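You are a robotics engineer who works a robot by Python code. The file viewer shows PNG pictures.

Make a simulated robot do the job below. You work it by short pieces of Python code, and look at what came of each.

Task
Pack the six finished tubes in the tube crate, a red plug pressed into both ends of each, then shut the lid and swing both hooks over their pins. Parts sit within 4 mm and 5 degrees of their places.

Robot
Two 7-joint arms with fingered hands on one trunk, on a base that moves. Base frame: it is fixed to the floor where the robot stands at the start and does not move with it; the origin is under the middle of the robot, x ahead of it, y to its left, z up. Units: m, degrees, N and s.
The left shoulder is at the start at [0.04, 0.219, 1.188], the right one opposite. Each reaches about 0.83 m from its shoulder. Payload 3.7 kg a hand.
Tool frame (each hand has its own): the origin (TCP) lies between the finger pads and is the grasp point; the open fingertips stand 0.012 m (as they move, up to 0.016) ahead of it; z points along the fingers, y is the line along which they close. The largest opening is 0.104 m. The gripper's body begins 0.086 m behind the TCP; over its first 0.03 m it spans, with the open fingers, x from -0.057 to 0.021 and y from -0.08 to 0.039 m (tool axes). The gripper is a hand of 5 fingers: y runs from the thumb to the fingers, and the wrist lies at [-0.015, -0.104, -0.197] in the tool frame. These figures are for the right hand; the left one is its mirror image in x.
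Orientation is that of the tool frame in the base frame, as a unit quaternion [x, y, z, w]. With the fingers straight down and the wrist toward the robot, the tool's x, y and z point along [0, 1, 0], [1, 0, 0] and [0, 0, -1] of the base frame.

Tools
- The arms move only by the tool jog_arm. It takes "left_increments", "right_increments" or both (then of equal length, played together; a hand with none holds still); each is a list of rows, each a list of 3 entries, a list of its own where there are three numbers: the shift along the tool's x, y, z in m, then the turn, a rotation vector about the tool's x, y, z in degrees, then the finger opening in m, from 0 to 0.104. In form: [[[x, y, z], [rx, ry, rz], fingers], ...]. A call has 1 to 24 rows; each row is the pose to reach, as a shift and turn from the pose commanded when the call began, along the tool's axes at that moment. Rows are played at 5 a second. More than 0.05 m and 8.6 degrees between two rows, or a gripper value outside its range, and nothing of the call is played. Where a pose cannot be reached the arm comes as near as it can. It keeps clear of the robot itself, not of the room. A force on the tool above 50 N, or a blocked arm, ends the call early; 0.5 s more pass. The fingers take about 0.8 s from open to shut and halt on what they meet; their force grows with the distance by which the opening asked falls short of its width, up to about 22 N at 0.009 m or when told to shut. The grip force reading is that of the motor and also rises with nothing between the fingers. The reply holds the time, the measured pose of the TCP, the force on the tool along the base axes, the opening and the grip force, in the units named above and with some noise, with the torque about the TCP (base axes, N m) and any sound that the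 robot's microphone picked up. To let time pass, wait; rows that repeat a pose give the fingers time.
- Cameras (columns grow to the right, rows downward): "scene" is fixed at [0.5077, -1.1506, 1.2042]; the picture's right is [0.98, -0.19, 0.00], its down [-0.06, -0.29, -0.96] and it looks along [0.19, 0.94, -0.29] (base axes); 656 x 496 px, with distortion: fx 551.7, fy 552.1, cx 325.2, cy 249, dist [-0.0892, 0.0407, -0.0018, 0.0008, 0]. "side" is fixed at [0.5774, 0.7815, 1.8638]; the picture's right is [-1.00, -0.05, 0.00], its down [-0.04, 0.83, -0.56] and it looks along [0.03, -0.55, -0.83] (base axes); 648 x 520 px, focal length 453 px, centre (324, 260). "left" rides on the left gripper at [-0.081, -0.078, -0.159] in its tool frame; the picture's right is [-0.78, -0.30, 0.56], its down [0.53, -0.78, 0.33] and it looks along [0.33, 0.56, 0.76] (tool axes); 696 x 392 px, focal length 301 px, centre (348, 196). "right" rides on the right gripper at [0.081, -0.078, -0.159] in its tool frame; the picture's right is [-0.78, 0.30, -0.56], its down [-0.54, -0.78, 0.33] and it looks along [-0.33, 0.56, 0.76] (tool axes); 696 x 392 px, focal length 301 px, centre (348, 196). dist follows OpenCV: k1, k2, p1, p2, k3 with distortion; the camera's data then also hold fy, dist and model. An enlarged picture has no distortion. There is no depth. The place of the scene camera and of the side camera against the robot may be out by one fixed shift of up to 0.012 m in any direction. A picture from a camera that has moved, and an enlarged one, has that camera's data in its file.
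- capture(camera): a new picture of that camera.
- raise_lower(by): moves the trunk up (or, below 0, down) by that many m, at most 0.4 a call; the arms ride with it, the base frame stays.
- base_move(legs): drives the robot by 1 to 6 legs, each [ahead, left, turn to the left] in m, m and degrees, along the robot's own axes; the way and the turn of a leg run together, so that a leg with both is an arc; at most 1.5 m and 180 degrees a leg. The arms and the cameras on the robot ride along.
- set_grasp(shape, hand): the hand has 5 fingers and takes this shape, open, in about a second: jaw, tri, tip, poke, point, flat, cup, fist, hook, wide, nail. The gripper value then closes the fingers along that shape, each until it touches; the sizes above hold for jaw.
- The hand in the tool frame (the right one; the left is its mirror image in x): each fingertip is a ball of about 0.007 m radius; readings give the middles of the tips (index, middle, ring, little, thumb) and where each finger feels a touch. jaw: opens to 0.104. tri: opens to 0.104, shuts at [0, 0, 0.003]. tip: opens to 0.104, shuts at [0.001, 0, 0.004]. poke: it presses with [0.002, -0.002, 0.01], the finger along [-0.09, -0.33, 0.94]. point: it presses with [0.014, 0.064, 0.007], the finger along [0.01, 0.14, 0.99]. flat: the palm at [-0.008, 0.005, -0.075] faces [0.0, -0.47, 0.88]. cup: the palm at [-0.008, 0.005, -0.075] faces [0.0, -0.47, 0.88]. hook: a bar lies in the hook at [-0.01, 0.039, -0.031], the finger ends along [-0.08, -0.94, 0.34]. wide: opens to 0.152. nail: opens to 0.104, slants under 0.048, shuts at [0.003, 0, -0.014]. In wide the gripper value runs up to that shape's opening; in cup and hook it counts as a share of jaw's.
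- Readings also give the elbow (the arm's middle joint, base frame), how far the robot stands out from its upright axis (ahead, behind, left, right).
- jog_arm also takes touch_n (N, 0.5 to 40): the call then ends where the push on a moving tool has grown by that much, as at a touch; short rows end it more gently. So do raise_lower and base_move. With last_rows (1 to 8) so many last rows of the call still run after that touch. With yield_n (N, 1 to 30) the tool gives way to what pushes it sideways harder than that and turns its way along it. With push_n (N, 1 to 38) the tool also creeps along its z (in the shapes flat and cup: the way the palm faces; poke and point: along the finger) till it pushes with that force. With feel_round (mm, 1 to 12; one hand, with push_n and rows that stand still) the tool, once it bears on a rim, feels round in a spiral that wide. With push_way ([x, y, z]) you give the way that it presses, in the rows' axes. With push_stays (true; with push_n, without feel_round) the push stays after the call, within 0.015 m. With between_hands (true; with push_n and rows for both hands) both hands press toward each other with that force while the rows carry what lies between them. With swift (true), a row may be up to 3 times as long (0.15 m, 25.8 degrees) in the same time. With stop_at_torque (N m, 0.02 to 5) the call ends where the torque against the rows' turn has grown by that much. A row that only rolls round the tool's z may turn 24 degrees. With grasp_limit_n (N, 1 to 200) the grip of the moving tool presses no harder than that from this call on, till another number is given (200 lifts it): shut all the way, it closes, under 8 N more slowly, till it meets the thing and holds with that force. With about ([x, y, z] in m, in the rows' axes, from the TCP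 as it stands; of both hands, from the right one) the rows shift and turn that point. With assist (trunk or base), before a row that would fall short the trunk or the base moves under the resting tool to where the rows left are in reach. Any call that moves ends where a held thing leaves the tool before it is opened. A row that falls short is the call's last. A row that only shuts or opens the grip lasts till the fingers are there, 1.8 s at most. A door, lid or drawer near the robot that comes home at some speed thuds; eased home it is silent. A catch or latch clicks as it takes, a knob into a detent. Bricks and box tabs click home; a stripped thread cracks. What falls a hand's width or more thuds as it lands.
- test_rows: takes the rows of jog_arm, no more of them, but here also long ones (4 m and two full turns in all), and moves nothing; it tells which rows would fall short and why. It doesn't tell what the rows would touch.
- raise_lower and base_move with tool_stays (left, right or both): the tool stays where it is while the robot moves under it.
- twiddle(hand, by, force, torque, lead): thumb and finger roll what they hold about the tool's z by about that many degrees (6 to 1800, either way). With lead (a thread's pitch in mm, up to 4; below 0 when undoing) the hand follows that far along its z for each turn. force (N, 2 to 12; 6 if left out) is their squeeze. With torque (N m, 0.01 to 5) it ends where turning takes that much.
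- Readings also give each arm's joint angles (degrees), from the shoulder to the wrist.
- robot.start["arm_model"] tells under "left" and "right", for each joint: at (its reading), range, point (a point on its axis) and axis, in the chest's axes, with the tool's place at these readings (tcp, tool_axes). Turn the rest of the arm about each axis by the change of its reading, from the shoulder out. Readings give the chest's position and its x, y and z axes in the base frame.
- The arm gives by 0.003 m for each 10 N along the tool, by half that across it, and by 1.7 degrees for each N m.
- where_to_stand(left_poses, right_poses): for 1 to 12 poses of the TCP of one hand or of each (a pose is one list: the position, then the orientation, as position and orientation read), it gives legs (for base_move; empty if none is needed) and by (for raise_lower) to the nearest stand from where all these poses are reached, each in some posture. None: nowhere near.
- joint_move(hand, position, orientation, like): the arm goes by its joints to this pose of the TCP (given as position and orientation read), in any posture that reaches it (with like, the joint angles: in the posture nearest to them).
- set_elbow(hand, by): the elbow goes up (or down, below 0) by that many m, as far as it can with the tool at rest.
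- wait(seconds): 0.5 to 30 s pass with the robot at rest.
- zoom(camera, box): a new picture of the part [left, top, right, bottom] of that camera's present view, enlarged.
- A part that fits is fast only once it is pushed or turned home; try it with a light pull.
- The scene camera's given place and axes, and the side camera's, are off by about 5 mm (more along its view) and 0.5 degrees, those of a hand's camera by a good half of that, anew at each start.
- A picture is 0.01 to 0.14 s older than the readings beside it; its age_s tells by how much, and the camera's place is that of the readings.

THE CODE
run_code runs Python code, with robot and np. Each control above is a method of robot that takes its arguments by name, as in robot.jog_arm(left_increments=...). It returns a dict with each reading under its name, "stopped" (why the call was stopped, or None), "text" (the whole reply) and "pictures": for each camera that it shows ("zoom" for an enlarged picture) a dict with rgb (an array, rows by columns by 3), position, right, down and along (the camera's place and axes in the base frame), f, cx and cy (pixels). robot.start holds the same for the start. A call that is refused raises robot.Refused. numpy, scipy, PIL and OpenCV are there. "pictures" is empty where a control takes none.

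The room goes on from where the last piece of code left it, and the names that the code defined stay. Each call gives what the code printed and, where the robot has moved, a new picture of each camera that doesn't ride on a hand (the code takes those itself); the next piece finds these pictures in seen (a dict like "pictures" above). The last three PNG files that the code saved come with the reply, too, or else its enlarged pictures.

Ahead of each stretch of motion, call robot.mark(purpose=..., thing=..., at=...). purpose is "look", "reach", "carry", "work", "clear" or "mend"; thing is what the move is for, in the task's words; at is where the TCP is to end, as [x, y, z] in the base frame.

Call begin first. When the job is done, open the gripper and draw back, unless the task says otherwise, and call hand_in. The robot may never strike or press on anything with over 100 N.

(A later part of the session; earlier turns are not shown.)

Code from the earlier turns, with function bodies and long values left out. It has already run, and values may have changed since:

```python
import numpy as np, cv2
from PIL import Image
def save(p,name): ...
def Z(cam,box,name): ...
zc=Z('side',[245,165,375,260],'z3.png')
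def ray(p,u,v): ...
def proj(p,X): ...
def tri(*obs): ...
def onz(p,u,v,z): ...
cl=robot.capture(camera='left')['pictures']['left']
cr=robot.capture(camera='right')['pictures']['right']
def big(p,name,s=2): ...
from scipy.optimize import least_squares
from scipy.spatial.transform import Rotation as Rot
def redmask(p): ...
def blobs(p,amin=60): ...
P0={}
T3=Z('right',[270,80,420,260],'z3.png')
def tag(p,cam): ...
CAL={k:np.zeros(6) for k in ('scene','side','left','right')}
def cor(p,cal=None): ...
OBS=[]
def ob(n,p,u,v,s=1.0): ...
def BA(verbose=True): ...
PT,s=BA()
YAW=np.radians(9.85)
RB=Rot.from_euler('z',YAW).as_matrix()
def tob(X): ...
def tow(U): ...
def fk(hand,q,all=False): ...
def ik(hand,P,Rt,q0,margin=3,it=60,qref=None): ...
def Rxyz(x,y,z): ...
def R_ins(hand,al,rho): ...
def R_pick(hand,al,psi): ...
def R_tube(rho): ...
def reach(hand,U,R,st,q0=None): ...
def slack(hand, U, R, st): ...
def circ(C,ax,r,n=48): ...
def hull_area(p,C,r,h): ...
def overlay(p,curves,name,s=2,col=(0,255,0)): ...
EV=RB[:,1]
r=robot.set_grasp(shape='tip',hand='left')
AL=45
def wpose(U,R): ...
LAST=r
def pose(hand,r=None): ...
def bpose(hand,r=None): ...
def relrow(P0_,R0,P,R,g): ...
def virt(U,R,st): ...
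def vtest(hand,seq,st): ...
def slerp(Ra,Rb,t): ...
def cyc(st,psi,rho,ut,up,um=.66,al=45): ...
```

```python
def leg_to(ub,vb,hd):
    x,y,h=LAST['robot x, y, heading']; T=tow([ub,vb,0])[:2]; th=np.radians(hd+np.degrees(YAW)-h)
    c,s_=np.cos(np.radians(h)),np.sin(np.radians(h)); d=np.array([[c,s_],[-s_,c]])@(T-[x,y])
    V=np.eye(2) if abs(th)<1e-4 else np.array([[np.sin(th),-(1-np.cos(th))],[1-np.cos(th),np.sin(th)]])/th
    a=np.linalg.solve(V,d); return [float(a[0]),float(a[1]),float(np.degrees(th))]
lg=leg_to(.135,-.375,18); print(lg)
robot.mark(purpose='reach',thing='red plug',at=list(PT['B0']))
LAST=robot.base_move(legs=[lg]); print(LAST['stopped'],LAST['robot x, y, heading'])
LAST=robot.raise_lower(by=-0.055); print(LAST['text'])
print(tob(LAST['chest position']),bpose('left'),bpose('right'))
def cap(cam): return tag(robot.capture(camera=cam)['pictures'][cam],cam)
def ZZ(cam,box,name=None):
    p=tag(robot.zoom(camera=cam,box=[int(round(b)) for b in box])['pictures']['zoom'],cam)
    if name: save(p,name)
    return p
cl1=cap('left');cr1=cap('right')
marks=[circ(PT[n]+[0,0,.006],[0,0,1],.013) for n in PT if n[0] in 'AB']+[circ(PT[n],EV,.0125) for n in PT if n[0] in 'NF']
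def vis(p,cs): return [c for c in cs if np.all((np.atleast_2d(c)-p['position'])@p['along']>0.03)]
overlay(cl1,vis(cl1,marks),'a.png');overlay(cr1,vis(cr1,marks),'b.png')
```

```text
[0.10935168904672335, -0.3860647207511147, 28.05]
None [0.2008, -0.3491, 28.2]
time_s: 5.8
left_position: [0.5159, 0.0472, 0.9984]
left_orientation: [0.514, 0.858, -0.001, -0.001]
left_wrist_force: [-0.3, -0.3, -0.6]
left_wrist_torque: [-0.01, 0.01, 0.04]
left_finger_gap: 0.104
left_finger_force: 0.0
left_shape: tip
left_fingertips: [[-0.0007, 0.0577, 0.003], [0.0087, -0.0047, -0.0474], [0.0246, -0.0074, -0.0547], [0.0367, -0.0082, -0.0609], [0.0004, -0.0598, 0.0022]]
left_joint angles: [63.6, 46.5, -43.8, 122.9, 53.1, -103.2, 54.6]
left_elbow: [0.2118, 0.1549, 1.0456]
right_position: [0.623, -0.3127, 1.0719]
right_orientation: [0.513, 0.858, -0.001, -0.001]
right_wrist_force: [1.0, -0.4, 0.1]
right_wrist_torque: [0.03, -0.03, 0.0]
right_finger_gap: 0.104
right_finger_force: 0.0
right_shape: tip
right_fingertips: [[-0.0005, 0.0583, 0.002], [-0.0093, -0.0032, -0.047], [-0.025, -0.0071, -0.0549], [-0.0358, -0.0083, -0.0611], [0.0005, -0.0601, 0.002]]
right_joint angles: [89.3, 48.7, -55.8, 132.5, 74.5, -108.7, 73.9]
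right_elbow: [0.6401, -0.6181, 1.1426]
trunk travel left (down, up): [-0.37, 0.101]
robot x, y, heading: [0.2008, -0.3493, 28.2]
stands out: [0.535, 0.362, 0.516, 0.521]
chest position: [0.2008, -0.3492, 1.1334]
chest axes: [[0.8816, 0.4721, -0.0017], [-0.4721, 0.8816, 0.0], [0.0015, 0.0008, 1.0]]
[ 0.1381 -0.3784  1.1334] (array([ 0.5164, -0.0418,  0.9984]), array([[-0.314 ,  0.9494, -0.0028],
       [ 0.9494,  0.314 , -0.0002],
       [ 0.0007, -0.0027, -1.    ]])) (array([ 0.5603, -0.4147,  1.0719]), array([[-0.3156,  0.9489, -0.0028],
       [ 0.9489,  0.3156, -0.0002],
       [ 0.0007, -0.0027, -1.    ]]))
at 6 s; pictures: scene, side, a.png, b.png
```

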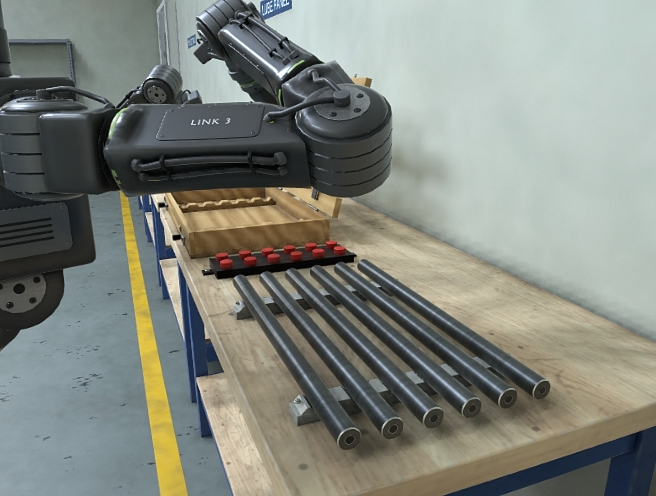

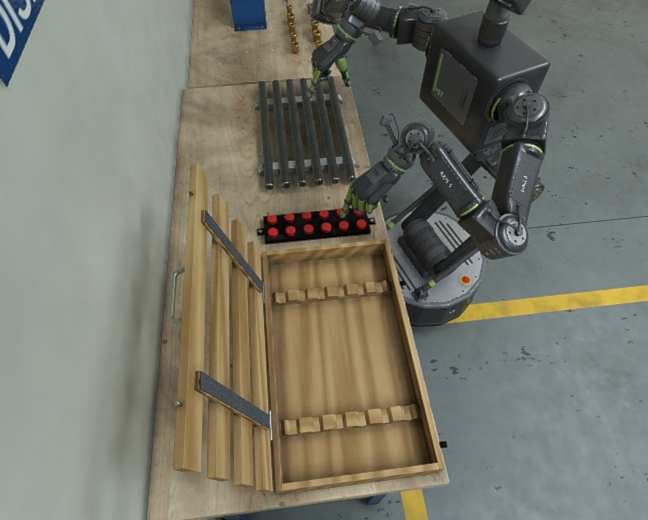

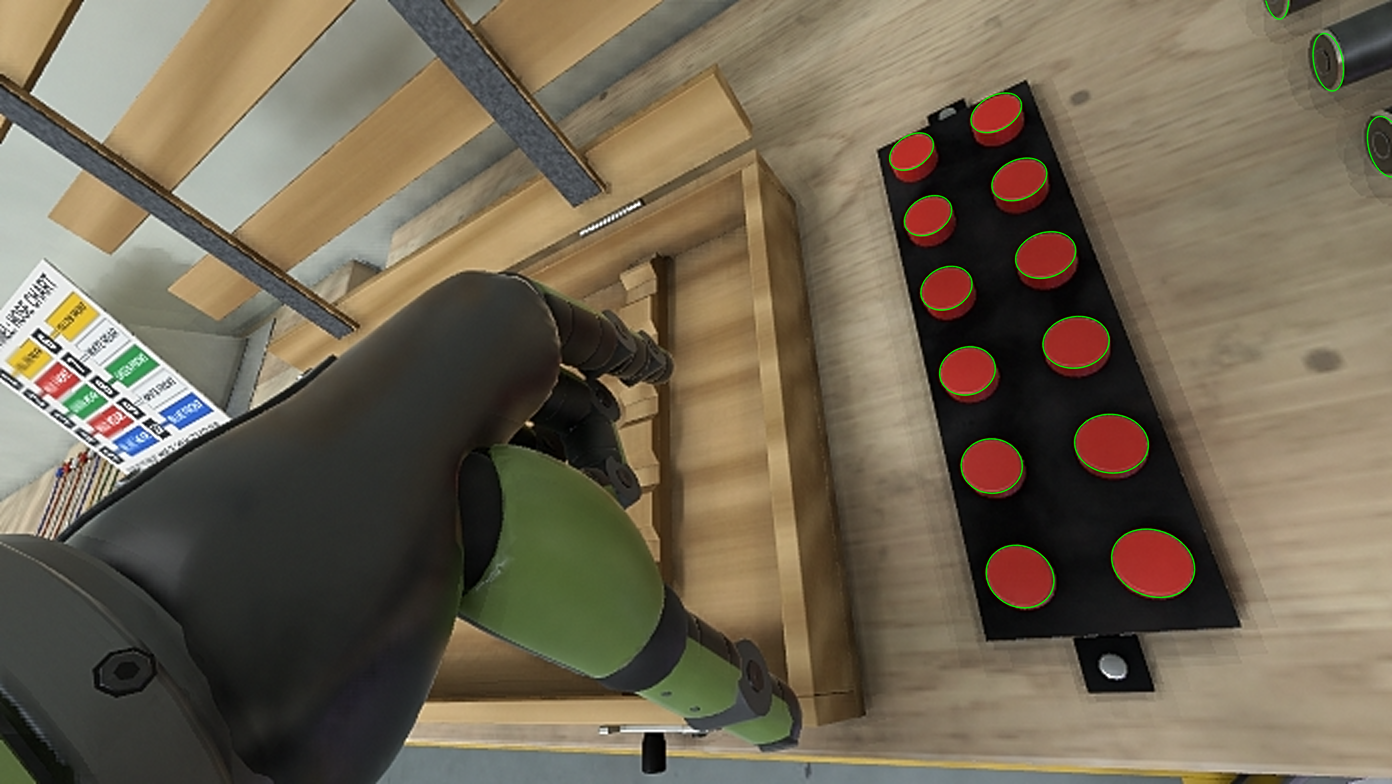

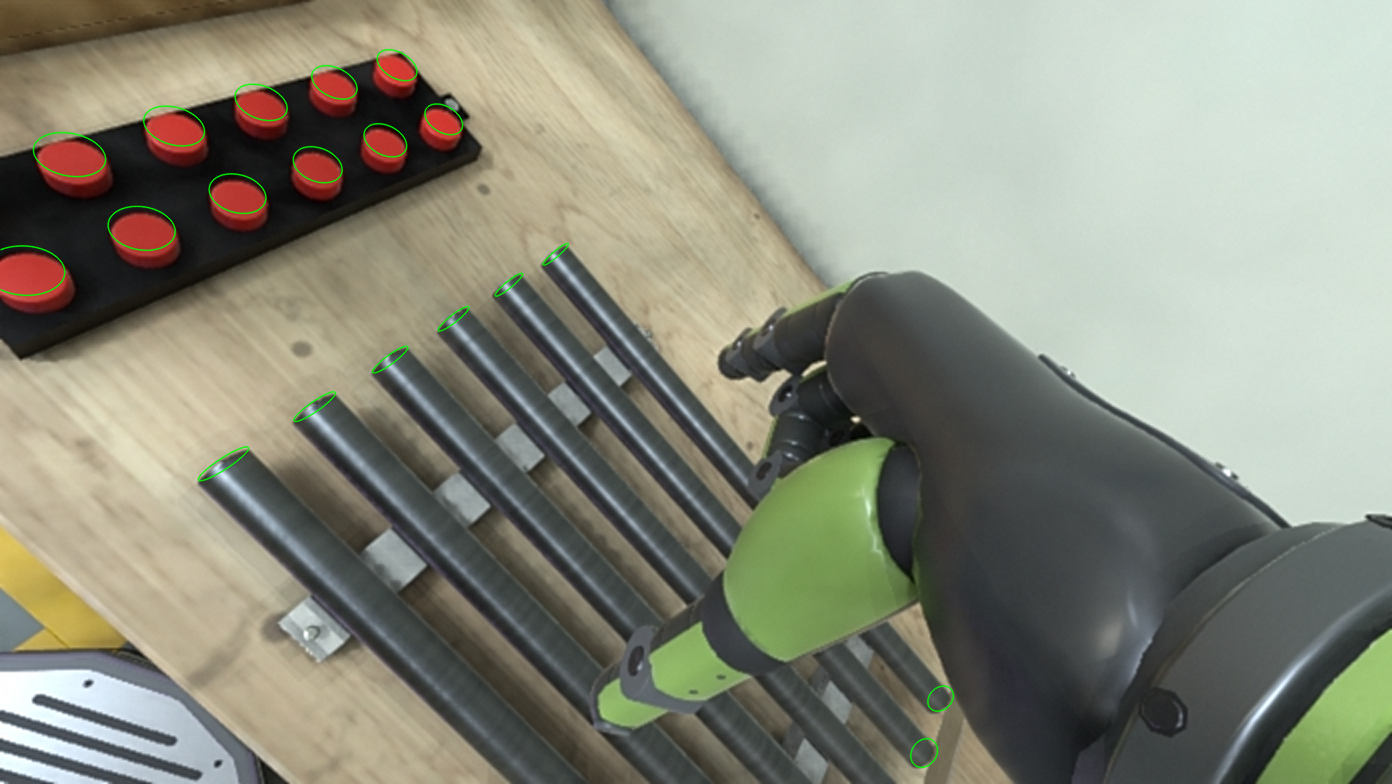

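```python
def hull_pts(q,C,ax=(0,0,1),r=.013,h=.012):
    ax=np.array(ax,float)
    return cv2.convexHull(proj(q,np.r_[circ(C+ax*h/2,ax,r),circ(C-ax*h/2,ax,r)]).astype(np.float32))
def hull_c(q,C):
    M=cv2.moments(hull_pts(q,C)); return np.array([M['m10'],M['m01']])/M['m00'],M['m00']
def add_plugs(p,names=None,sig=0.7,verbose=True):
    q=cor(p);b=blobs(p);H,W=p['rgb'].shape[:2];n=0;ds=[]
    for nm in names or [k for k in PT if k[0] in 'AB' and len(k)==2]:
        if (PT[nm]-q['position'])@q['along']<0.03: continue
        hp=hull_pts(q,PT[nm])[:,0]
        if hp.min()<8 or hp[:,0].max()>W-8 or hp[:,1].max()>H-8: continue
        c,a=hull_c(q,PT[nm]); j=np.argmin(np.linalg.norm(b[:,:2]-c,axis=1)); d=b[j,:2]-c
        if np.linalg.norm(d)<0.4*np.sqrt(a) and 0.86<b[j,2]/a<1.12:
            ob(nm,p,*(proj(q,PT[nm])+d),sig*max(1,p['f']/700)); n+=1; ds.append(np.r_[d,b[j,2]/a])
    if verbose: print(p['cam'],n,'plugs; mean offset',np.mean(ds,0) if ds else None)
# redo old hand-camera plug observations with the centroid correction
OBS[:]=[o for o in OBS if not(o[0][0] in 'AB' and o[1]['cam']!='scene')]
for p in (zc,P0['left'],P0['right']): add_plugs(p)
L1=ZZ('left',[400,20,696,350]);R1=ZZ('right',[0,10,300,180]);R1b=ZZ('right',[80,100,350,340],'a.png')
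add_plugs(L1);add_plugs(R1)
OBS[:]=[o for o in OBS if not(o[0]=='cFR' and o[1] is cr) and not (o[0]=='tFL' and o[1]['cam']=='right')]
PT,s=BA()
for n in PT: print(n,tob(PT[n]))
marks=[circ(PT[n]+[0,0,.006],[0,0,1],.013) for n in PT if n[0] in 'AB']+[circ(PT[n],EV,.0125) for n in PT if n[0] in 'NF']
overlay(R1b,vis(R1b,marks),'a.png');overlay(R1,vis(R1,marks),'b.png')
```

```text
side 12 plugs; mean offset [-0.0179 -0.1028  0.9262]
left 11 plugs; mean offset [-0.5894  0.2818  0.9702]
right 12 plugs; mean offset [0.0615 0.0627 1.0275]
left 12 plugs; mean offset [-0.2945  0.0652  0.9818]
right 10 plugs; mean offset [0.8418 6.9691 0.9593]
cost 48.742133528132314 275
scene [ 5.543   7.2904 -6.0802] [0.5034 0.1247 0.3881]
side [-3.3571 -5.3465 -0.6438] [-0.1953 -0.044   0.1405]
left [4.0097 0.2326 1.6143] [ 0.3397 -0.3124 -0.1203]
right [ 2.683   0.4331 -3.062 ] [-0.6086 -0.3829  0.093 ]
A0 [ 0.5037 -0.1108  0.8489]
A1 [ 0.5536 -0.1106  0.849 ]
A2 [ 0.6038 -0.1109  0.8489]
A3 [ 0.6538 -0.1111  0.8489]
A4 [ 0.704  -0.1113  0.8488]
A5 [ 0.7541 -0.1114  0.8488]
B0 [ 0.5039 -0.1587  0.8489]
B1 [ 0.5536 -0.1589  0.8489]
B2 [ 0.6037 -0.1591  0.8488]
B3 [ 0.6538 -0.1592  0.8488]
B4 [ 0.7038 -0.1593  0.8488]
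B5 [ 0.7539 -0.1595  0.8488]
F0 [ 0.5024 -0.7885  0.8495]
F1 [ 0.5527 -0.7887  0.8495]
F2 [ 0.6027 -0.7891  0.8495]
F3 [ 0.6531 -0.7892  0.8495]
F4 [ 0.703  -0.7895  0.8495]
F5 [ 0.7539 -0.7894  0.8495]
N0 [ 0.5036 -0.2827  0.8495]
N1 [ 0.5537 -0.283   0.8495]
N2 [ 0.6035 -0.2835  0.8495]
N3 [ 0.6537 -0.2833  0.8495]
N4 [ 0.7041 -0.2841  0.8495]
N5 [ 0.7546 -0.2837  0.8495]
cBL [0.786  0.5451 0.8869]
cBR [ 0.7838 -0.0232  0.8868]
cFL [0.4508 0.5461 0.8869]
cFR [ 0.4479 -0.0234  0.8868]
rs [ 0.478  -0.3748  0.8495]
sF [ 0.4665 -0.1347  0.8322]
tBR [ 0.779  -0.18    0.8429]
tFL [ 0.4798 -0.0899  0.8429]
tFR [ 0.4789 -0.1786  0.8429]
at 6 s; pictures: a.png, b.png
```

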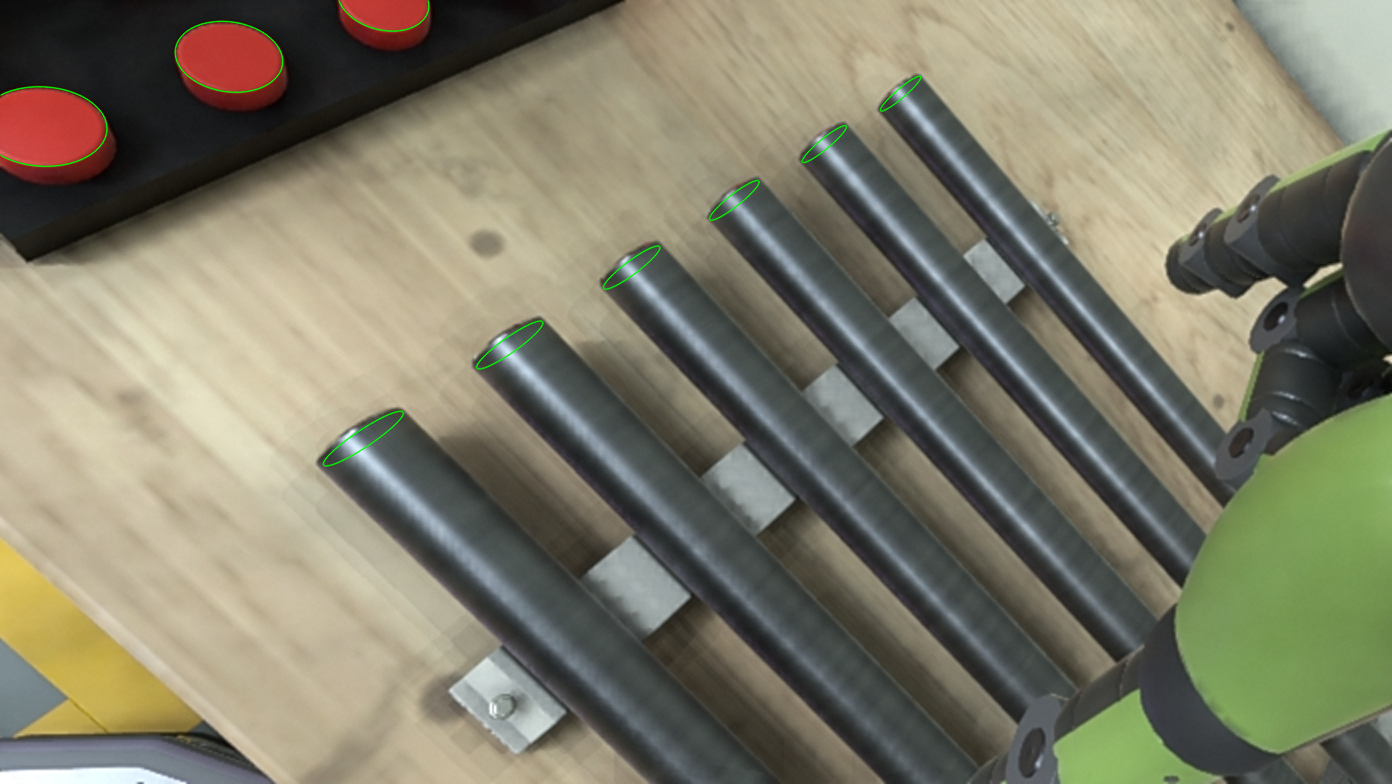

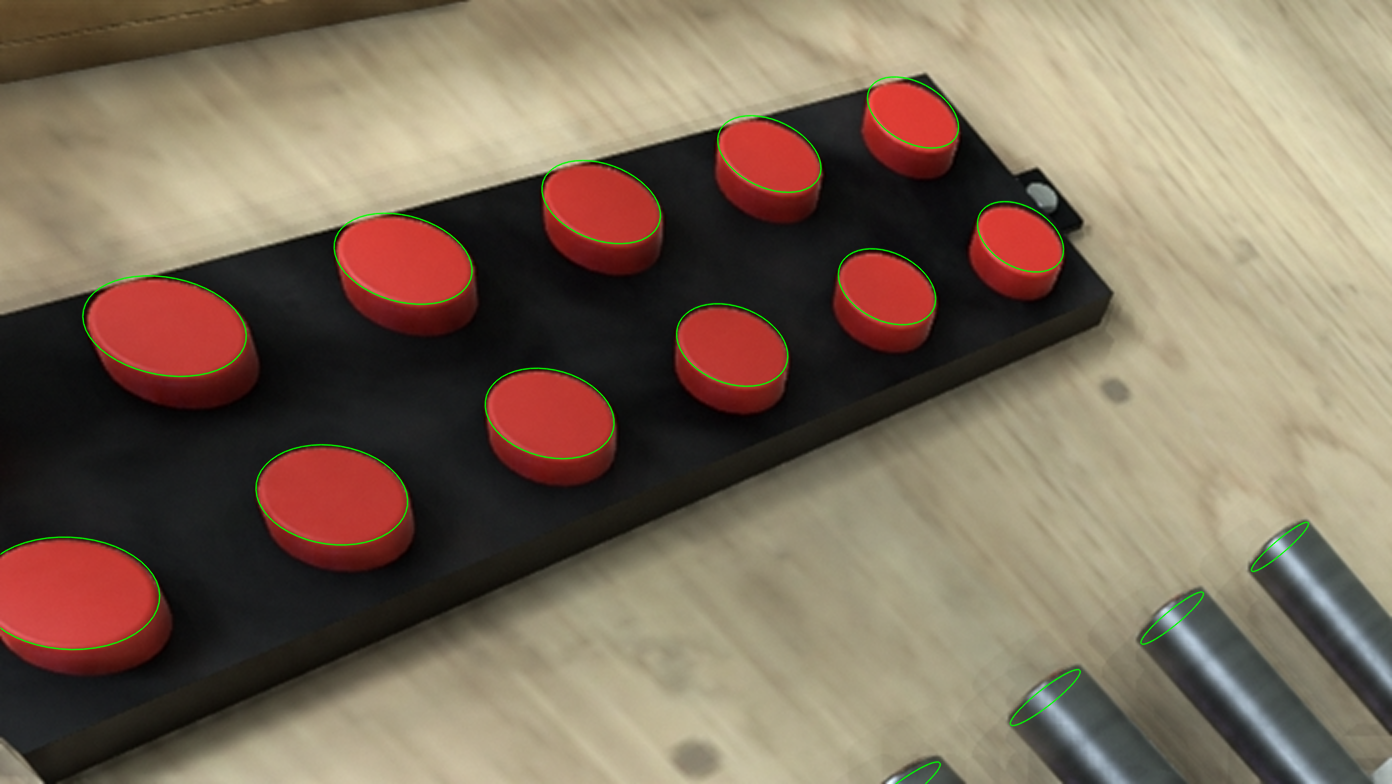

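```python
from scipy.interpolate import PchipInterpolator, CubicSpline
def dense(wps,n=400):
    # wps: list of (U,R,g); smooth curve through them, parametrised by "effort"
    U=np.array([w[0] for w in wps],float);R0=wps[0][1]
    dl=[max(np.linalg.norm(U[i+1]-U[i])/.05,np.degrees(np.linalg.norm(Rot.from_matrix(wps[i][1].T@wps[i+1][1]).as_rotvec()))/8.6,1e-3) for i in range(len(U)-1)]
    t=np.r_[0,np.cumsum(dl)];Rm=wps[len(wps)//2][1]
    V=np.array([Rot.from_matrix(Rm.T@w[1]).as_rotvec() for w in wps]);G=np.array([w[2] for w in wps],float)
    f=PchipInterpolator(t,np.c_[U,V,G]);D=f(np.linspace(0,t[-1],n))
    Rs=Rot.from_matrix(Rm)*Rot.from_rotvec(D[:,3:6])
    st=np.maximum(np.linalg.norm(np.diff(D[:,:3],axis=0),axis=1)/.05,np.degrees((Rs[:-1].inv()*Rs[1:]).magnitude())/8.6)+1e-7
    return np.r_[0,np.cumsum(st)],D,Rm
def prof(n,e0=(.35,.7),e1=(.7,.35)):
    w=np.ones(n)
    for i,x in enumerate(e0):
        if i<n: w[i]=min(w[i],x)
    for i,x in enumerate(e1[::-1]):
        if i<n: w[n-1-i]=min(w[n-1-i],x)
    return w
def nrows(L,vmax=.93,**k):
    n=1
    while prof(n,**k).sum()*vmax<L: n+=1
    return n
def sample(dn,n,**k):
    s_,D,Rm=dn;w=prof(n,**k);tt=np.cumsum(w)/w.sum()*s_[-1]
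    X=np.array([np.interp(tt,s_,D[:,j]) for j in range(7)]).T
    return [(x[:3],Rm@Rot.from_rotvec(x[3:6]).as_matrix(),x[6]) for x in X]
GR={'left':.104,'right':.104}
def plan(paths,vmax=.93,n=None,delay={},**k):
    dn={h:dense([(*bpose(h),GR[h])]+list(w)) for h,w in paths.items()}
    N=n or max(nrows(d[0][-1],vmax,**k)+delay.get(h,0) for h,d in dn.items())
    out={}
    for h,d in dn.items():
        dl=delay.get(h,0); out[h]=[(*bpose(h),GR[h])]*dl+sample(d,N-dl,**k)
    return out
def rows_of(pl):
    return {h+'_increments':[relrow(*bpose(h),U,R,np.clip(g,0,.104)) for U,R,g in seq] for h,seq in pl.items()}
def test(pl):
    n=len(next(iter(pl.values())))
    if n>24: pl={h:s_[::-1][::2][::-1] for h,s_ in pl.items()}
    t=robot.test_rows(**rows_of(pl))['text']; return n,[l for l in t.split('\n') if 'fingertips' not in l]
def run(pl,**k):
    global LAST
    LAST=robot.jog_arm(**rows_of(pl),**k)
    for h,seq in pl.items(): GR[h]=seq[-1][2]
    return LAST
def show(hs=('left','right'),tgt=None):
    print('t',LAST['time_s'],'stopped:',LAST['stopped'],{k:v for k,v in LAST.items() if 'sound' in k or 'touch' in k or 'hear' in k or 'short' in k})
    for h in hs:
        U,R=bpose(h); print(h,U,'F',tob(LAST[h+'_wrist_force']).round(1),'gap',LAST[h+'_finger_gap'],LAST[h+'_finger_force'],'q',np.round(LAST[h+'_joint angles']),'elb',tob(LAST[h+'_elbow']).round(2))
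        if tgt and h in tgt: print('   err mm',((U-tgt[h][-1][0])*1000).round(1),'deg',np.degrees(Rot.from_matrix(R@tgt[h][-1][1].T).as_rotvec()).round(2))
RPR=R_pick('right',45,70);RPL=R_pick('left',45,45);RIR=R_ins('right',45,0);RIL=R_ins('left',45,0)
WAITL=np.array([.66,.07,.99])
B=lambda n: tob(PT[n])
pl=plan({'right':[([.54,-.27,1.0],slerp(bpose('right')[1],RPR,.6),.06),(B('B0')+[0,0,.05],RPR,.04)],'left':[(WAITL,RPL,.04)]})
print(test(pl))
```

```text
(12, ['every row is in reach'])
at 6 s; pictures: scene, side
```

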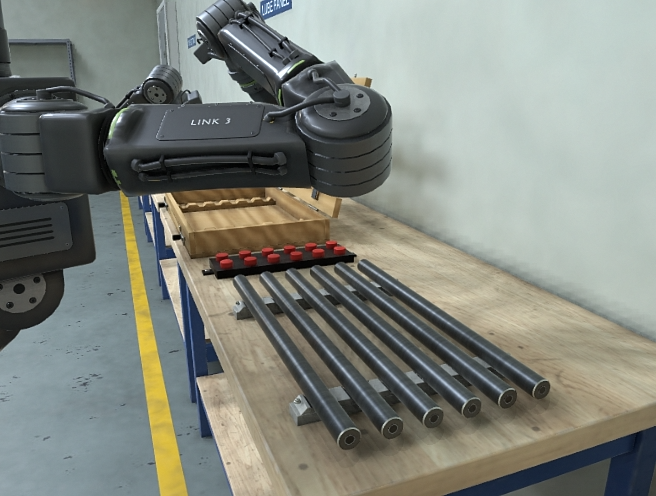

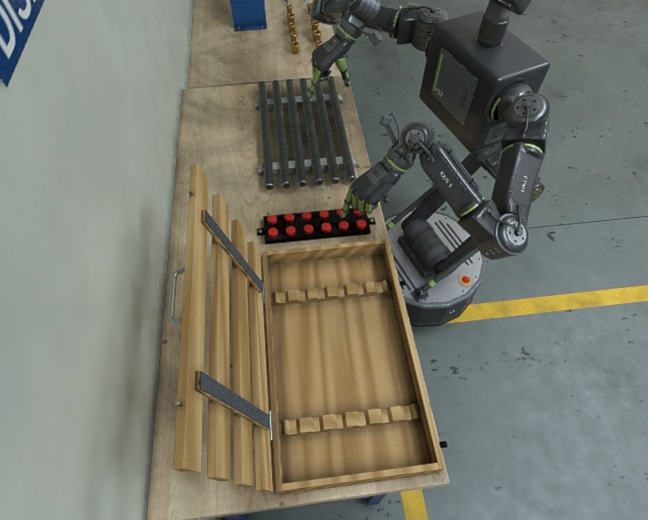

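```python
robot.mark(purpose='reach',thing='red plug',at=list(PT['B0']))
run(pl);show(tgt=pl);print(LAST['right_fingertips'],LAST['left_fingertips'],LAST['chest position'])
cr2=cap('right');cl2=cap('left')
marks=[circ(PT[n]+[0,0,.006],[0,0,1],.013) for n in PT if n[0] in 'AB']+[circ(PT[n],EV,.0125) for n in PT if n[0] in 'NF']
def tips(h):
    P,R=pose(h);return [P+R@np.array(t) for t in np.array(LAST[h+'_fingertips'])[[0,4]]]
def ball(p,C,r=.007): return circ(C,C-p['position'],r)
overlay(cr2,vis(cr2,marks)+[ball(cr2,c) for c in tips('right')],'a.png');overlay(cl2,vis(cl2,marks)+[ball(cl2,c) for c in tips('left')],'b.png')
```

```text
t 9.3 stopped: None {}
left [0.6585 0.0706 0.9909] F [0.2 1.3 0.3] gap 0.0394 0.1 q [ 66.  51. -54.  96.  58. -55. -38.] elb [0.22 0.13 1.06]
   err mm [-1.5  0.6  0.9] deg [ 0.01 -0.19  0.06]
right [ 0.5019 -0.1591  0.8994] F [ 0.6 -0.3 -0.5] gap 0.0387 0.1 q [  86.   -4. -103.  111.   29.  -97.   50.] elb [ 0.53 -0.44  1.11]
   err mm [-2.  -0.4  0.5] deg [0.1  0.14 0.12]
[[0.0006, 0.0265, 0.0041], [-0.0093, -0.0032, -0.047], [-0.025, -0.0071, -0.0549], [-0.0362, -0.0081, -0.0614], [0.0, -0.0284, 0.0028]] [[-0.0012, 0.0269, 0.0046], [0.0087, -0.0047, -0.0474], [0.0246, -0.0074, -0.0547], [0.0357, -0.0079, -0.0617], [-0.0001, -0.0281, 0.0029]] [0.1993, -0.3454, 1.133]
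at 9 s; pictures: scene, side, a.png, b.png
```

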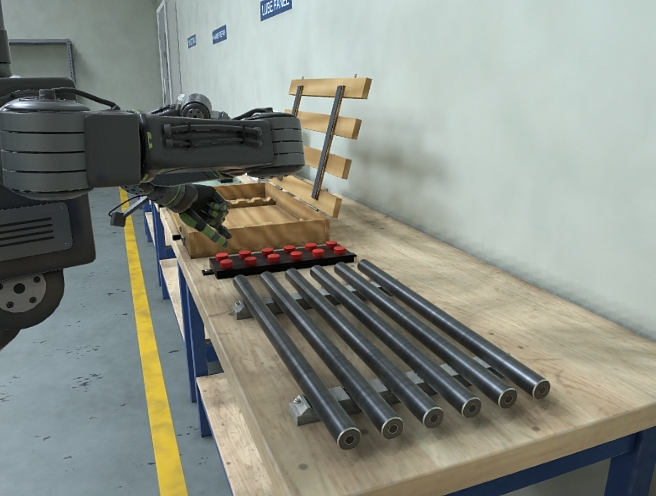

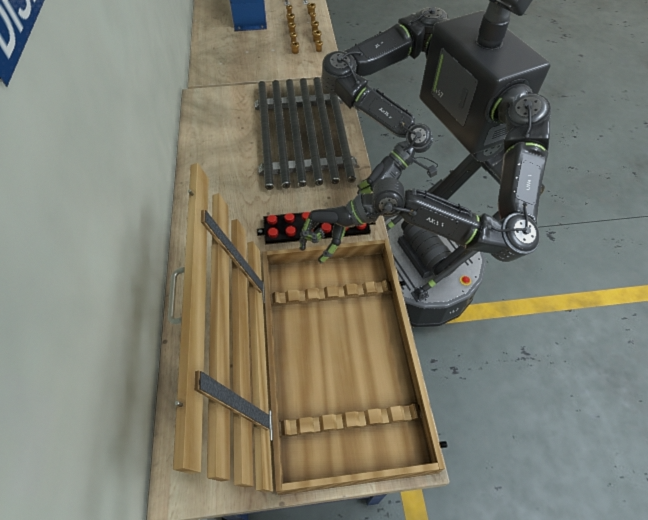

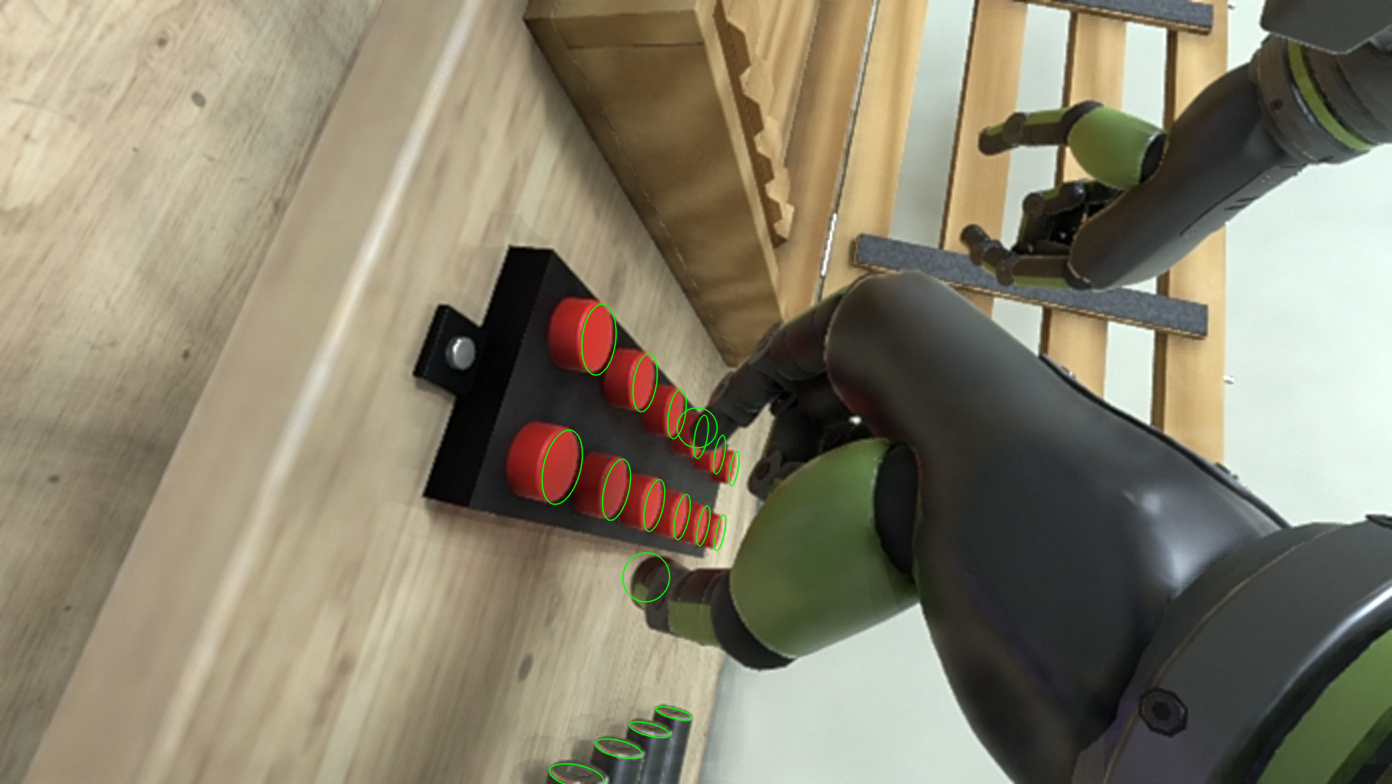

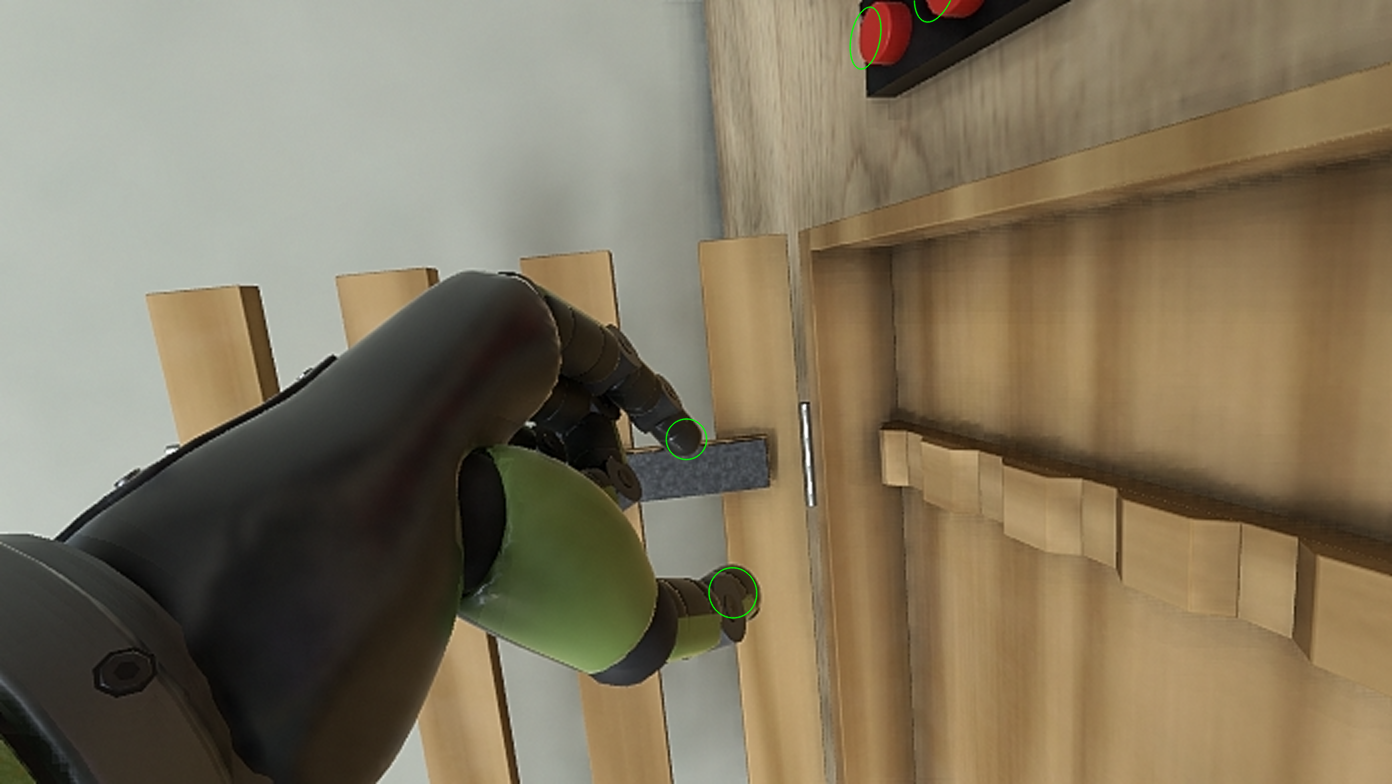

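```python
R2=ZZ('right',[200,110,400,330]);L2=ZZ('left',[300,0,520,330]);L2b=ZZ('left',[380,0,560,130])
R2t=ZZ('right',[290,180,400,330]);L2t=ZZ('left',[300,180,410,330])
def pair(ps,name,s=1):
    ims=[np.asarray(p['rgb']).astype(np.uint8) if isinstance(p,dict) else p for p in ps]
    W=max(i.shape[1] for i in ims); ims=[np.pad(i,((0,0),(0,W-i.shape[1]),(0,0))) for i in ims]
    Image.fromarray(np.concatenate(ims,0)).save(name)
big(R2,'a.png');big(L2b,'b.png')
def bright(p,g=.55): return (255*(np.asarray(p['rgb'])/255.)**g).astype(np.uint8)
pair([bright(R2t),bright(L2t)],'c.png')
print([ (p['f'],p['cx'],p['cy']) for p in (R2t,L2t)])
print([proj(cor(R2t),c) for c in tips('right')],[proj(cor(L2t),c)+[0,392] for c in tips('left')])
```

```text
[(786.2, 355.8, 41.8), (786.2, 329.7, 41.8)]
[array([355.9852,  87.2529]), array([289.4731, 282.3624])] [array([315.8968, 494.2021]), array([376.4487, 694.5347])]
at 9 s; pictures: a.png, b.png, c.png
```

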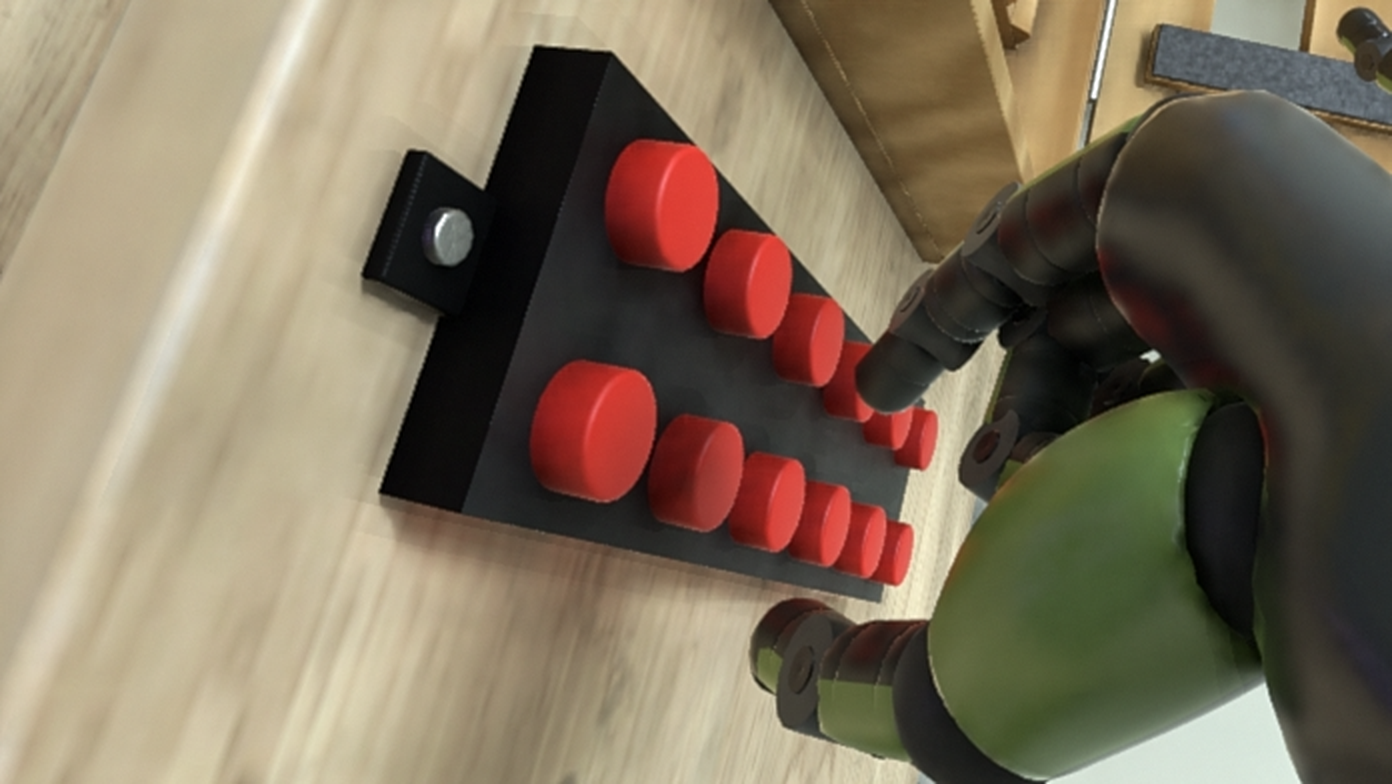

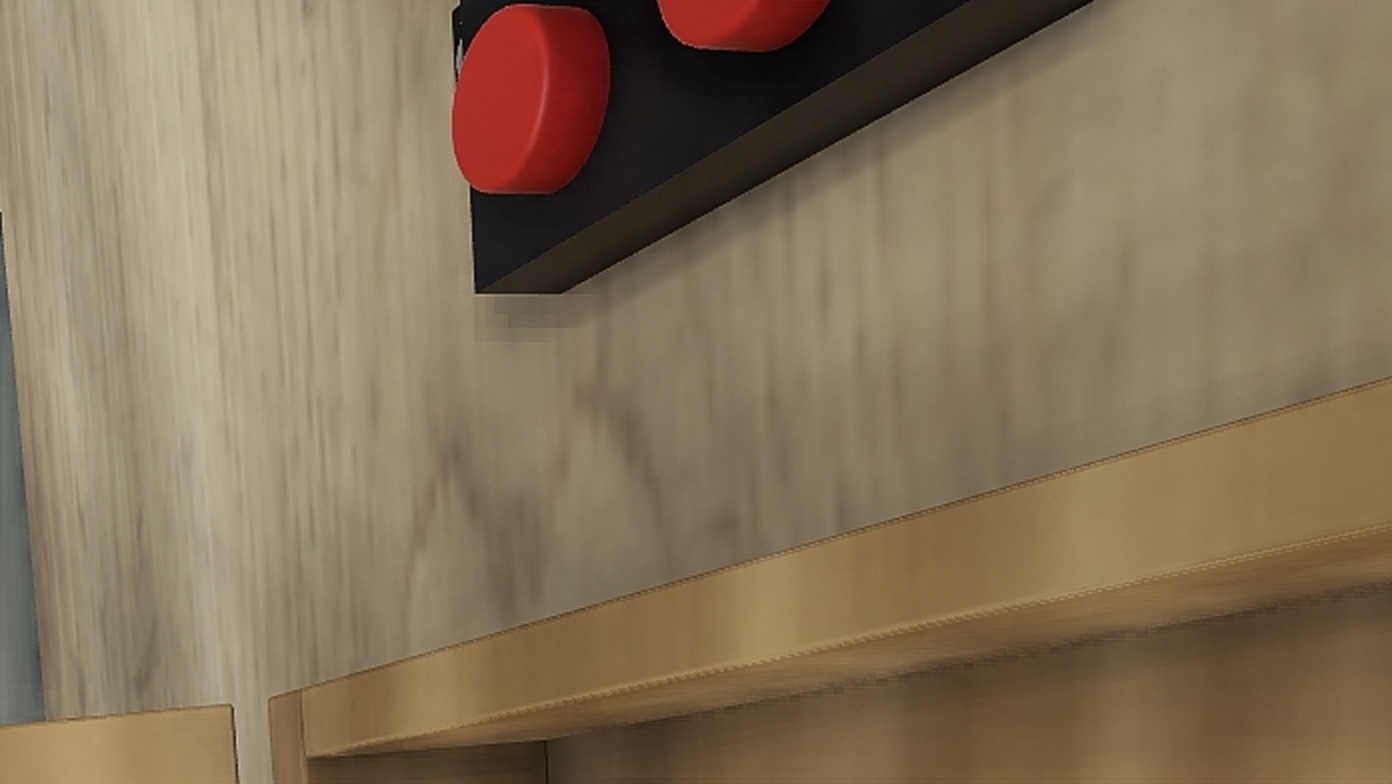

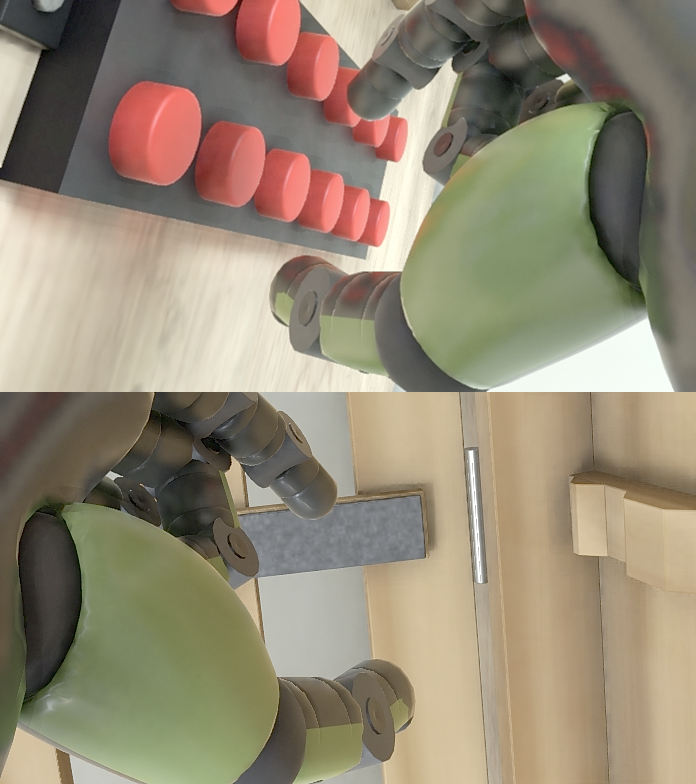

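```python
FIX=[] # (picture, known 3D point, u, v, sigma)
for c,uv in zip(tips('right'),((373,96),(305,290))): FIX.append((R2t,c,*uv,3.))
for c,uv in zip(tips('left'),((312,102),(380,302))): FIX.append((L2t,c,*uv,3.))
h2=lambda u,v:((u+.5)/2-.5,(v+.5)/2-.5)
ob('A0',R2,*h2(662,205),1.5);ob('B0',R2,*h2(594,431),1.5);ob('A1',R2,*h2(748,284),1.5);ob('B1',R2,*h2(696,473),1.5)
ob('tFL',R2,*h2(612,52),1.5);ob('tFR',R2,*h2(462,512),1.5);ob('tBR',R2,*h2(882,601),1.5);ob('sF',R2,*h2(454,237),1.5)
ob('A5',L2b,*h2(531,99),2);ob('tBL',L2b,*h2(475,292),1.5);ob('cBR',L2b,*h2(270,697),2)
ob('tBL',P0['left'],171,120,1.5);ob('tBL',P0['right'],357,19,1.5)
ob('rs',R1b,*h2(503,706),1.5)
for p in (cl,cr,P0['left'],P0['right'],T3): p['stand']=0
OFF={0:np.zeros(3)}
def cor(p,cal=None,off=None):
    c=(cal or CAL)[p['cam']]
    R=np.array([p['right'],p['down'],p['along']]).T
    U,_,Vt=np.linalg.svd(R);R=U@Vt
    q=dict(p); pos=np.array(p['position'])+R@c[:3]
    R2_=R@Rot.from_rotvec(c[3:]).as_matrix()
    o=(off or OFF).get(p.get('stand'))
    if o is not None:
        Rz=Rot.from_rotvec([0,0,o[2]]).as_matrix(); c0=np.array([.1,-.2,0]); pos=Rz@(pos-c0)+c0+[o[0],o[1],0]; R2_=Rz@R2_
    q['position']=pos;q['right'],q['down'],q['along']=R2_.T
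    return q
def BA(verbose=True):
    names=sorted(set(o[0] for o in OBS)); cams=list(CAL); sts=list(OFF); n0=24+3*len(sts)
    X0=[PT[n] if n in PT else tri(*[(cor(o[1]),o[2],o[3]) for o in OBS if o[0]==n])[0] for n in names]
    idx={n:i for i,n in enumerate(names)}
    def un(x): return {c:x[6*i:6*i+6] for i,c in enumerate(cams)},{k:x[24+3*i:27+3*i] for i,k in enumerate(sts)}, x[n0:].reshape(-1,3)
    def res(x):
        cal,off,X=un(x); r=[]; cache={}
        def cc(p):
            if id(p) not in cache: cache[id(p)]=cor(p,cal,off)
            return cache[id(p)]
        for n,p,u,v,s in OBS: r+=list((proj(cc(p),X[idx[n]])-[u,v])/s)
        for p,c,u,v,s in FIX: r+=list((proj(cc(p),c)-[u,v])/s)
        for c in cams:
            sp,sr=(0.007,np.radians(.35)) if c in('scene','side') else (0.002,np.radians(.25))
            r+=list(cal[c][:3]/sp)+list(cal[c][3:]/sr)
        for k in sts: r+=list(off[k]/[.004,.004,np.radians(.4)])
        for grp in (['A%d'%i for i in range(6)]+['B%d'%i for i in range(6)],['N%d'%i for i in range(6)]+['F%d'%i for i in range(6)],['cFR','cBR','cFL','cBL'],['tFL','tFR','tBR','tBL']):
            zz=np.array([X[idx[g],2] for g in grp]); r+=list((zz-zz.mean())/0.0002)
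        return np.array(r)
    s=least_squares(res,np.r_[np.concatenate([CAL[c] for c in cams]),np.concatenate([OFF[k] for k in sts]),np.ravel(X0)],x_scale=0.001,loss='soft_l1',f_scale=2,max_nfev=40)
    cal,off,X=un(s.x)
    for c in cams: CAL[c]=cal[c].copy()
    for k in sts: OFF[k]=off[k].copy()
    if verbose:
        print('cost',s.cost,len(s.fun))
        for c in cams: print(c,(cal[c][:3]*1000).round(1),np.degrees(cal[c][3:]).round(2))
        for k in sts: print('stand',k,(off[k][:2]*1000).round(1),np.degrees(off[k][2]).round(2))
        rr=s.fun[:2*(len(OBS)+len(FIX))].reshape(-1,2)
        for o,r_ in zip([(o[0],o[1]['cam']) for o in OBS]+[('fix',o[0]['cam']) for o in FIX],rr):
            if np.abs(r_).max()>2 : print(o,r_.round(1))
    return {n:X[i] for n,i in idx.items()},s
PT,s=BA()
for n in PT: print(n,tob(PT[n]))
```

```text
cost 60.41731941048072 315
scene [ 6.5 10.4 -3.4] [0.46 0.07 0.4 ]
side [-2.7 -2.1  2.1] [-0.22 -0.08  0.1 ]
left [4.4 1.2 5.8] [ 0.22 -0.23 -0.14]
right [-0.6 -1.5 -0. ] [-0.73 -0.31 -0.14]
stand 0 [-1.2  1.2] -0.09
('A0', 'right') [0.4 2.1]
('A5', 'left') [2.2 0.1]
A0 [ 0.5041 -0.1091  0.8441]
A1 [ 0.5541 -0.109   0.8443]
A2 [ 0.6043 -0.1093  0.8442]
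A3 [ 0.6543 -0.1095  0.8441]
A4 [ 0.7044 -0.1096  0.8441]
A5 [ 0.7542 -0.1098  0.8441]
B0 [ 0.5044 -0.1572  0.8441]
B1 [ 0.5542 -0.1573  0.8441]
B2 [ 0.6042 -0.1574  0.8441]
B3 [ 0.6543 -0.1576  0.8441]
B4 [ 0.7043 -0.1577  0.8441]
B5 [ 0.7544 -0.1578  0.844 ]
F0 [ 0.5035 -0.7867  0.8449]
F1 [ 0.5539 -0.7869  0.8449]
F2 [ 0.604  -0.7873  0.8449]
F3 [ 0.6543 -0.7874  0.8449]
F4 [ 0.7043 -0.7878  0.8449]
F5 [ 0.7552 -0.7877  0.8449]
N0 [ 0.5043 -0.2813  0.8448]
N1 [ 0.5543 -0.2816  0.8448]
N2 [ 0.6042 -0.282   0.8449]
N3 [ 0.6543 -0.2818  0.8448]
N4 [ 0.7048 -0.2825  0.8448]
N5 [ 0.7552 -0.2821  0.8448]
cBL [0.7858 0.5468 0.8819]
cBR [ 0.7841 -0.0221  0.8819]
cFL [0.4505 0.5475 0.8819]
cFR [ 0.4483 -0.0215  0.8819]
rs [ 0.4786 -0.3736  0.8451]
sF [ 0.4669 -0.1331  0.828 ]
tBL [ 0.779  -0.0891  0.8382]
tBR [ 0.7795 -0.1784  0.8382]
tFL [ 0.4801 -0.0881  0.8382]
tFR [ 0.4794 -0.1775  0.8382]
at 9 s; pictures: none, as the robot has not moved
```

```python
PINCH={'right':np.array([.0004,0,.0036]),'left':np.array([-.0005,0,.0038])}  # middle of the two tips in the tool frame
def line(h,pts,R,g): return {h:[(np.array(p,float),R,g) for p in pts]}
C=B('B0'); top=np.array([C[0],C[1],0])-RPR@PINCH['right']
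zs=[.885,.872,.860,.854,.8515]+list(np.arange(.850,.8405,-.001))
pl=line('right',[top+[0,0,z] for z in zs],RPR,.038)
run(pl,touch_n=2.5);show(['right']);print(LAST['text'])
U,R=bpose('right');print('pinch',U+R@PINCH['right'])
R3=ZZ('right',[260,170,420,330]);overlay(R3,vis(R3,[circ(PT['B0']+[0,0,.006],[0,0,1],.013),circ(PT['B0']-[0,0,.006],[0,0,1],.013)])+[ball(R3,c) for c in tips('right')],'a.png')
```

```text
t 13.3 stopped: stopped in row 13 (right hand): the force on the tool changed by as much as was asked; the commanded pose now lies on the row's line, as far along as the tool got {'right_touch': [[0.0031, 0.0344, -0.013], None, None, None, None]}
right [ 0.5037 -0.1568  0.8496] F [ 0.2 -0.   2.3] gap 0.038 0.1 q [ 67.  -2. -98. 106.  10. -99.  37.] elb [ 0.51 -0.46  1.01]
time_s: 13.3
left_position: [0.637, 0.1819, 0.9912]
left_orientation: [0.819, 0.425, 0.342, -0.176]
left_wrist_force: [1.5, 0.7, -0.4]
left_wrist_torque: [-0.01, 0.02, -0.02]
left_finger_gap: 0.0396
left_finger_force: 0.1
left_shape: tip
left_fingertips: [[-0.0012, 0.0269, 0.0046], [0.0087, -0.0047, -0.0474], [0.0246, -0.0074, -0.0547], [0.0357, -0.0079, -0.0617], [-0.0001, -0.0281, 0.0029]]
left_joint angles: [66.3, 50.6, -54.5, 95.8, 57.6, -54.6, -37.6]
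left_elbow: [0.1967, 0.1677, 1.0586]
right_position: [0.5231, -0.0683, 0.8496]
right_orientation: [0.082, 0.919, -0.035, 0.385]
right_wrist_force: [0.2, 0.0, 2.3]
right_wrist_torque: [0.08, 0.03, -0.03]
right_finger_gap: 0.038
right_finger_force: 0.1
right_shape: tip
right_fingertips: [[-0.0006, 0.0257, 0.0045], [-0.0093, -0.0032, -0.047], [-0.025, -0.0071, -0.0549], [-0.0362, -0.0081, -0.0614], [-0.0003, -0.0273, 0.0035]]
right_touch: [[0.0031, 0.0344, -0.013], -, -, -, -]
right_joint angles: [66.9, -1.5, -97.5, 106.3, 10.5, -99.3, 36.8]
right_elbow: [0.5787, -0.3625, 1.0078]
right joints allow a turn about the tool's z of: [50.0, -120.0]
trunk travel left (down, up): [-0.371, 0.101]
robot x, y, heading: [0.2009, -0.3493, 28.2]
stands out: [0.663, 0.362, 0.534, 0.272]
chest position: [0.1992, -0.3456, 1.1331]
chest axes: [[0.8816, 0.472, -0.0019], [-0.472, 0.8816, -0.0017], [0.0009, 0.0024, 1.0]]
stopped in row 13 (right hand): the force on the tool changed by as much as was asked; the commanded pose now lies on the row's line, as far along as the tool got
pinch [ 0.5059 -0.1576  0.8468]
at 13 s; pictures: scene, side, a.png
```

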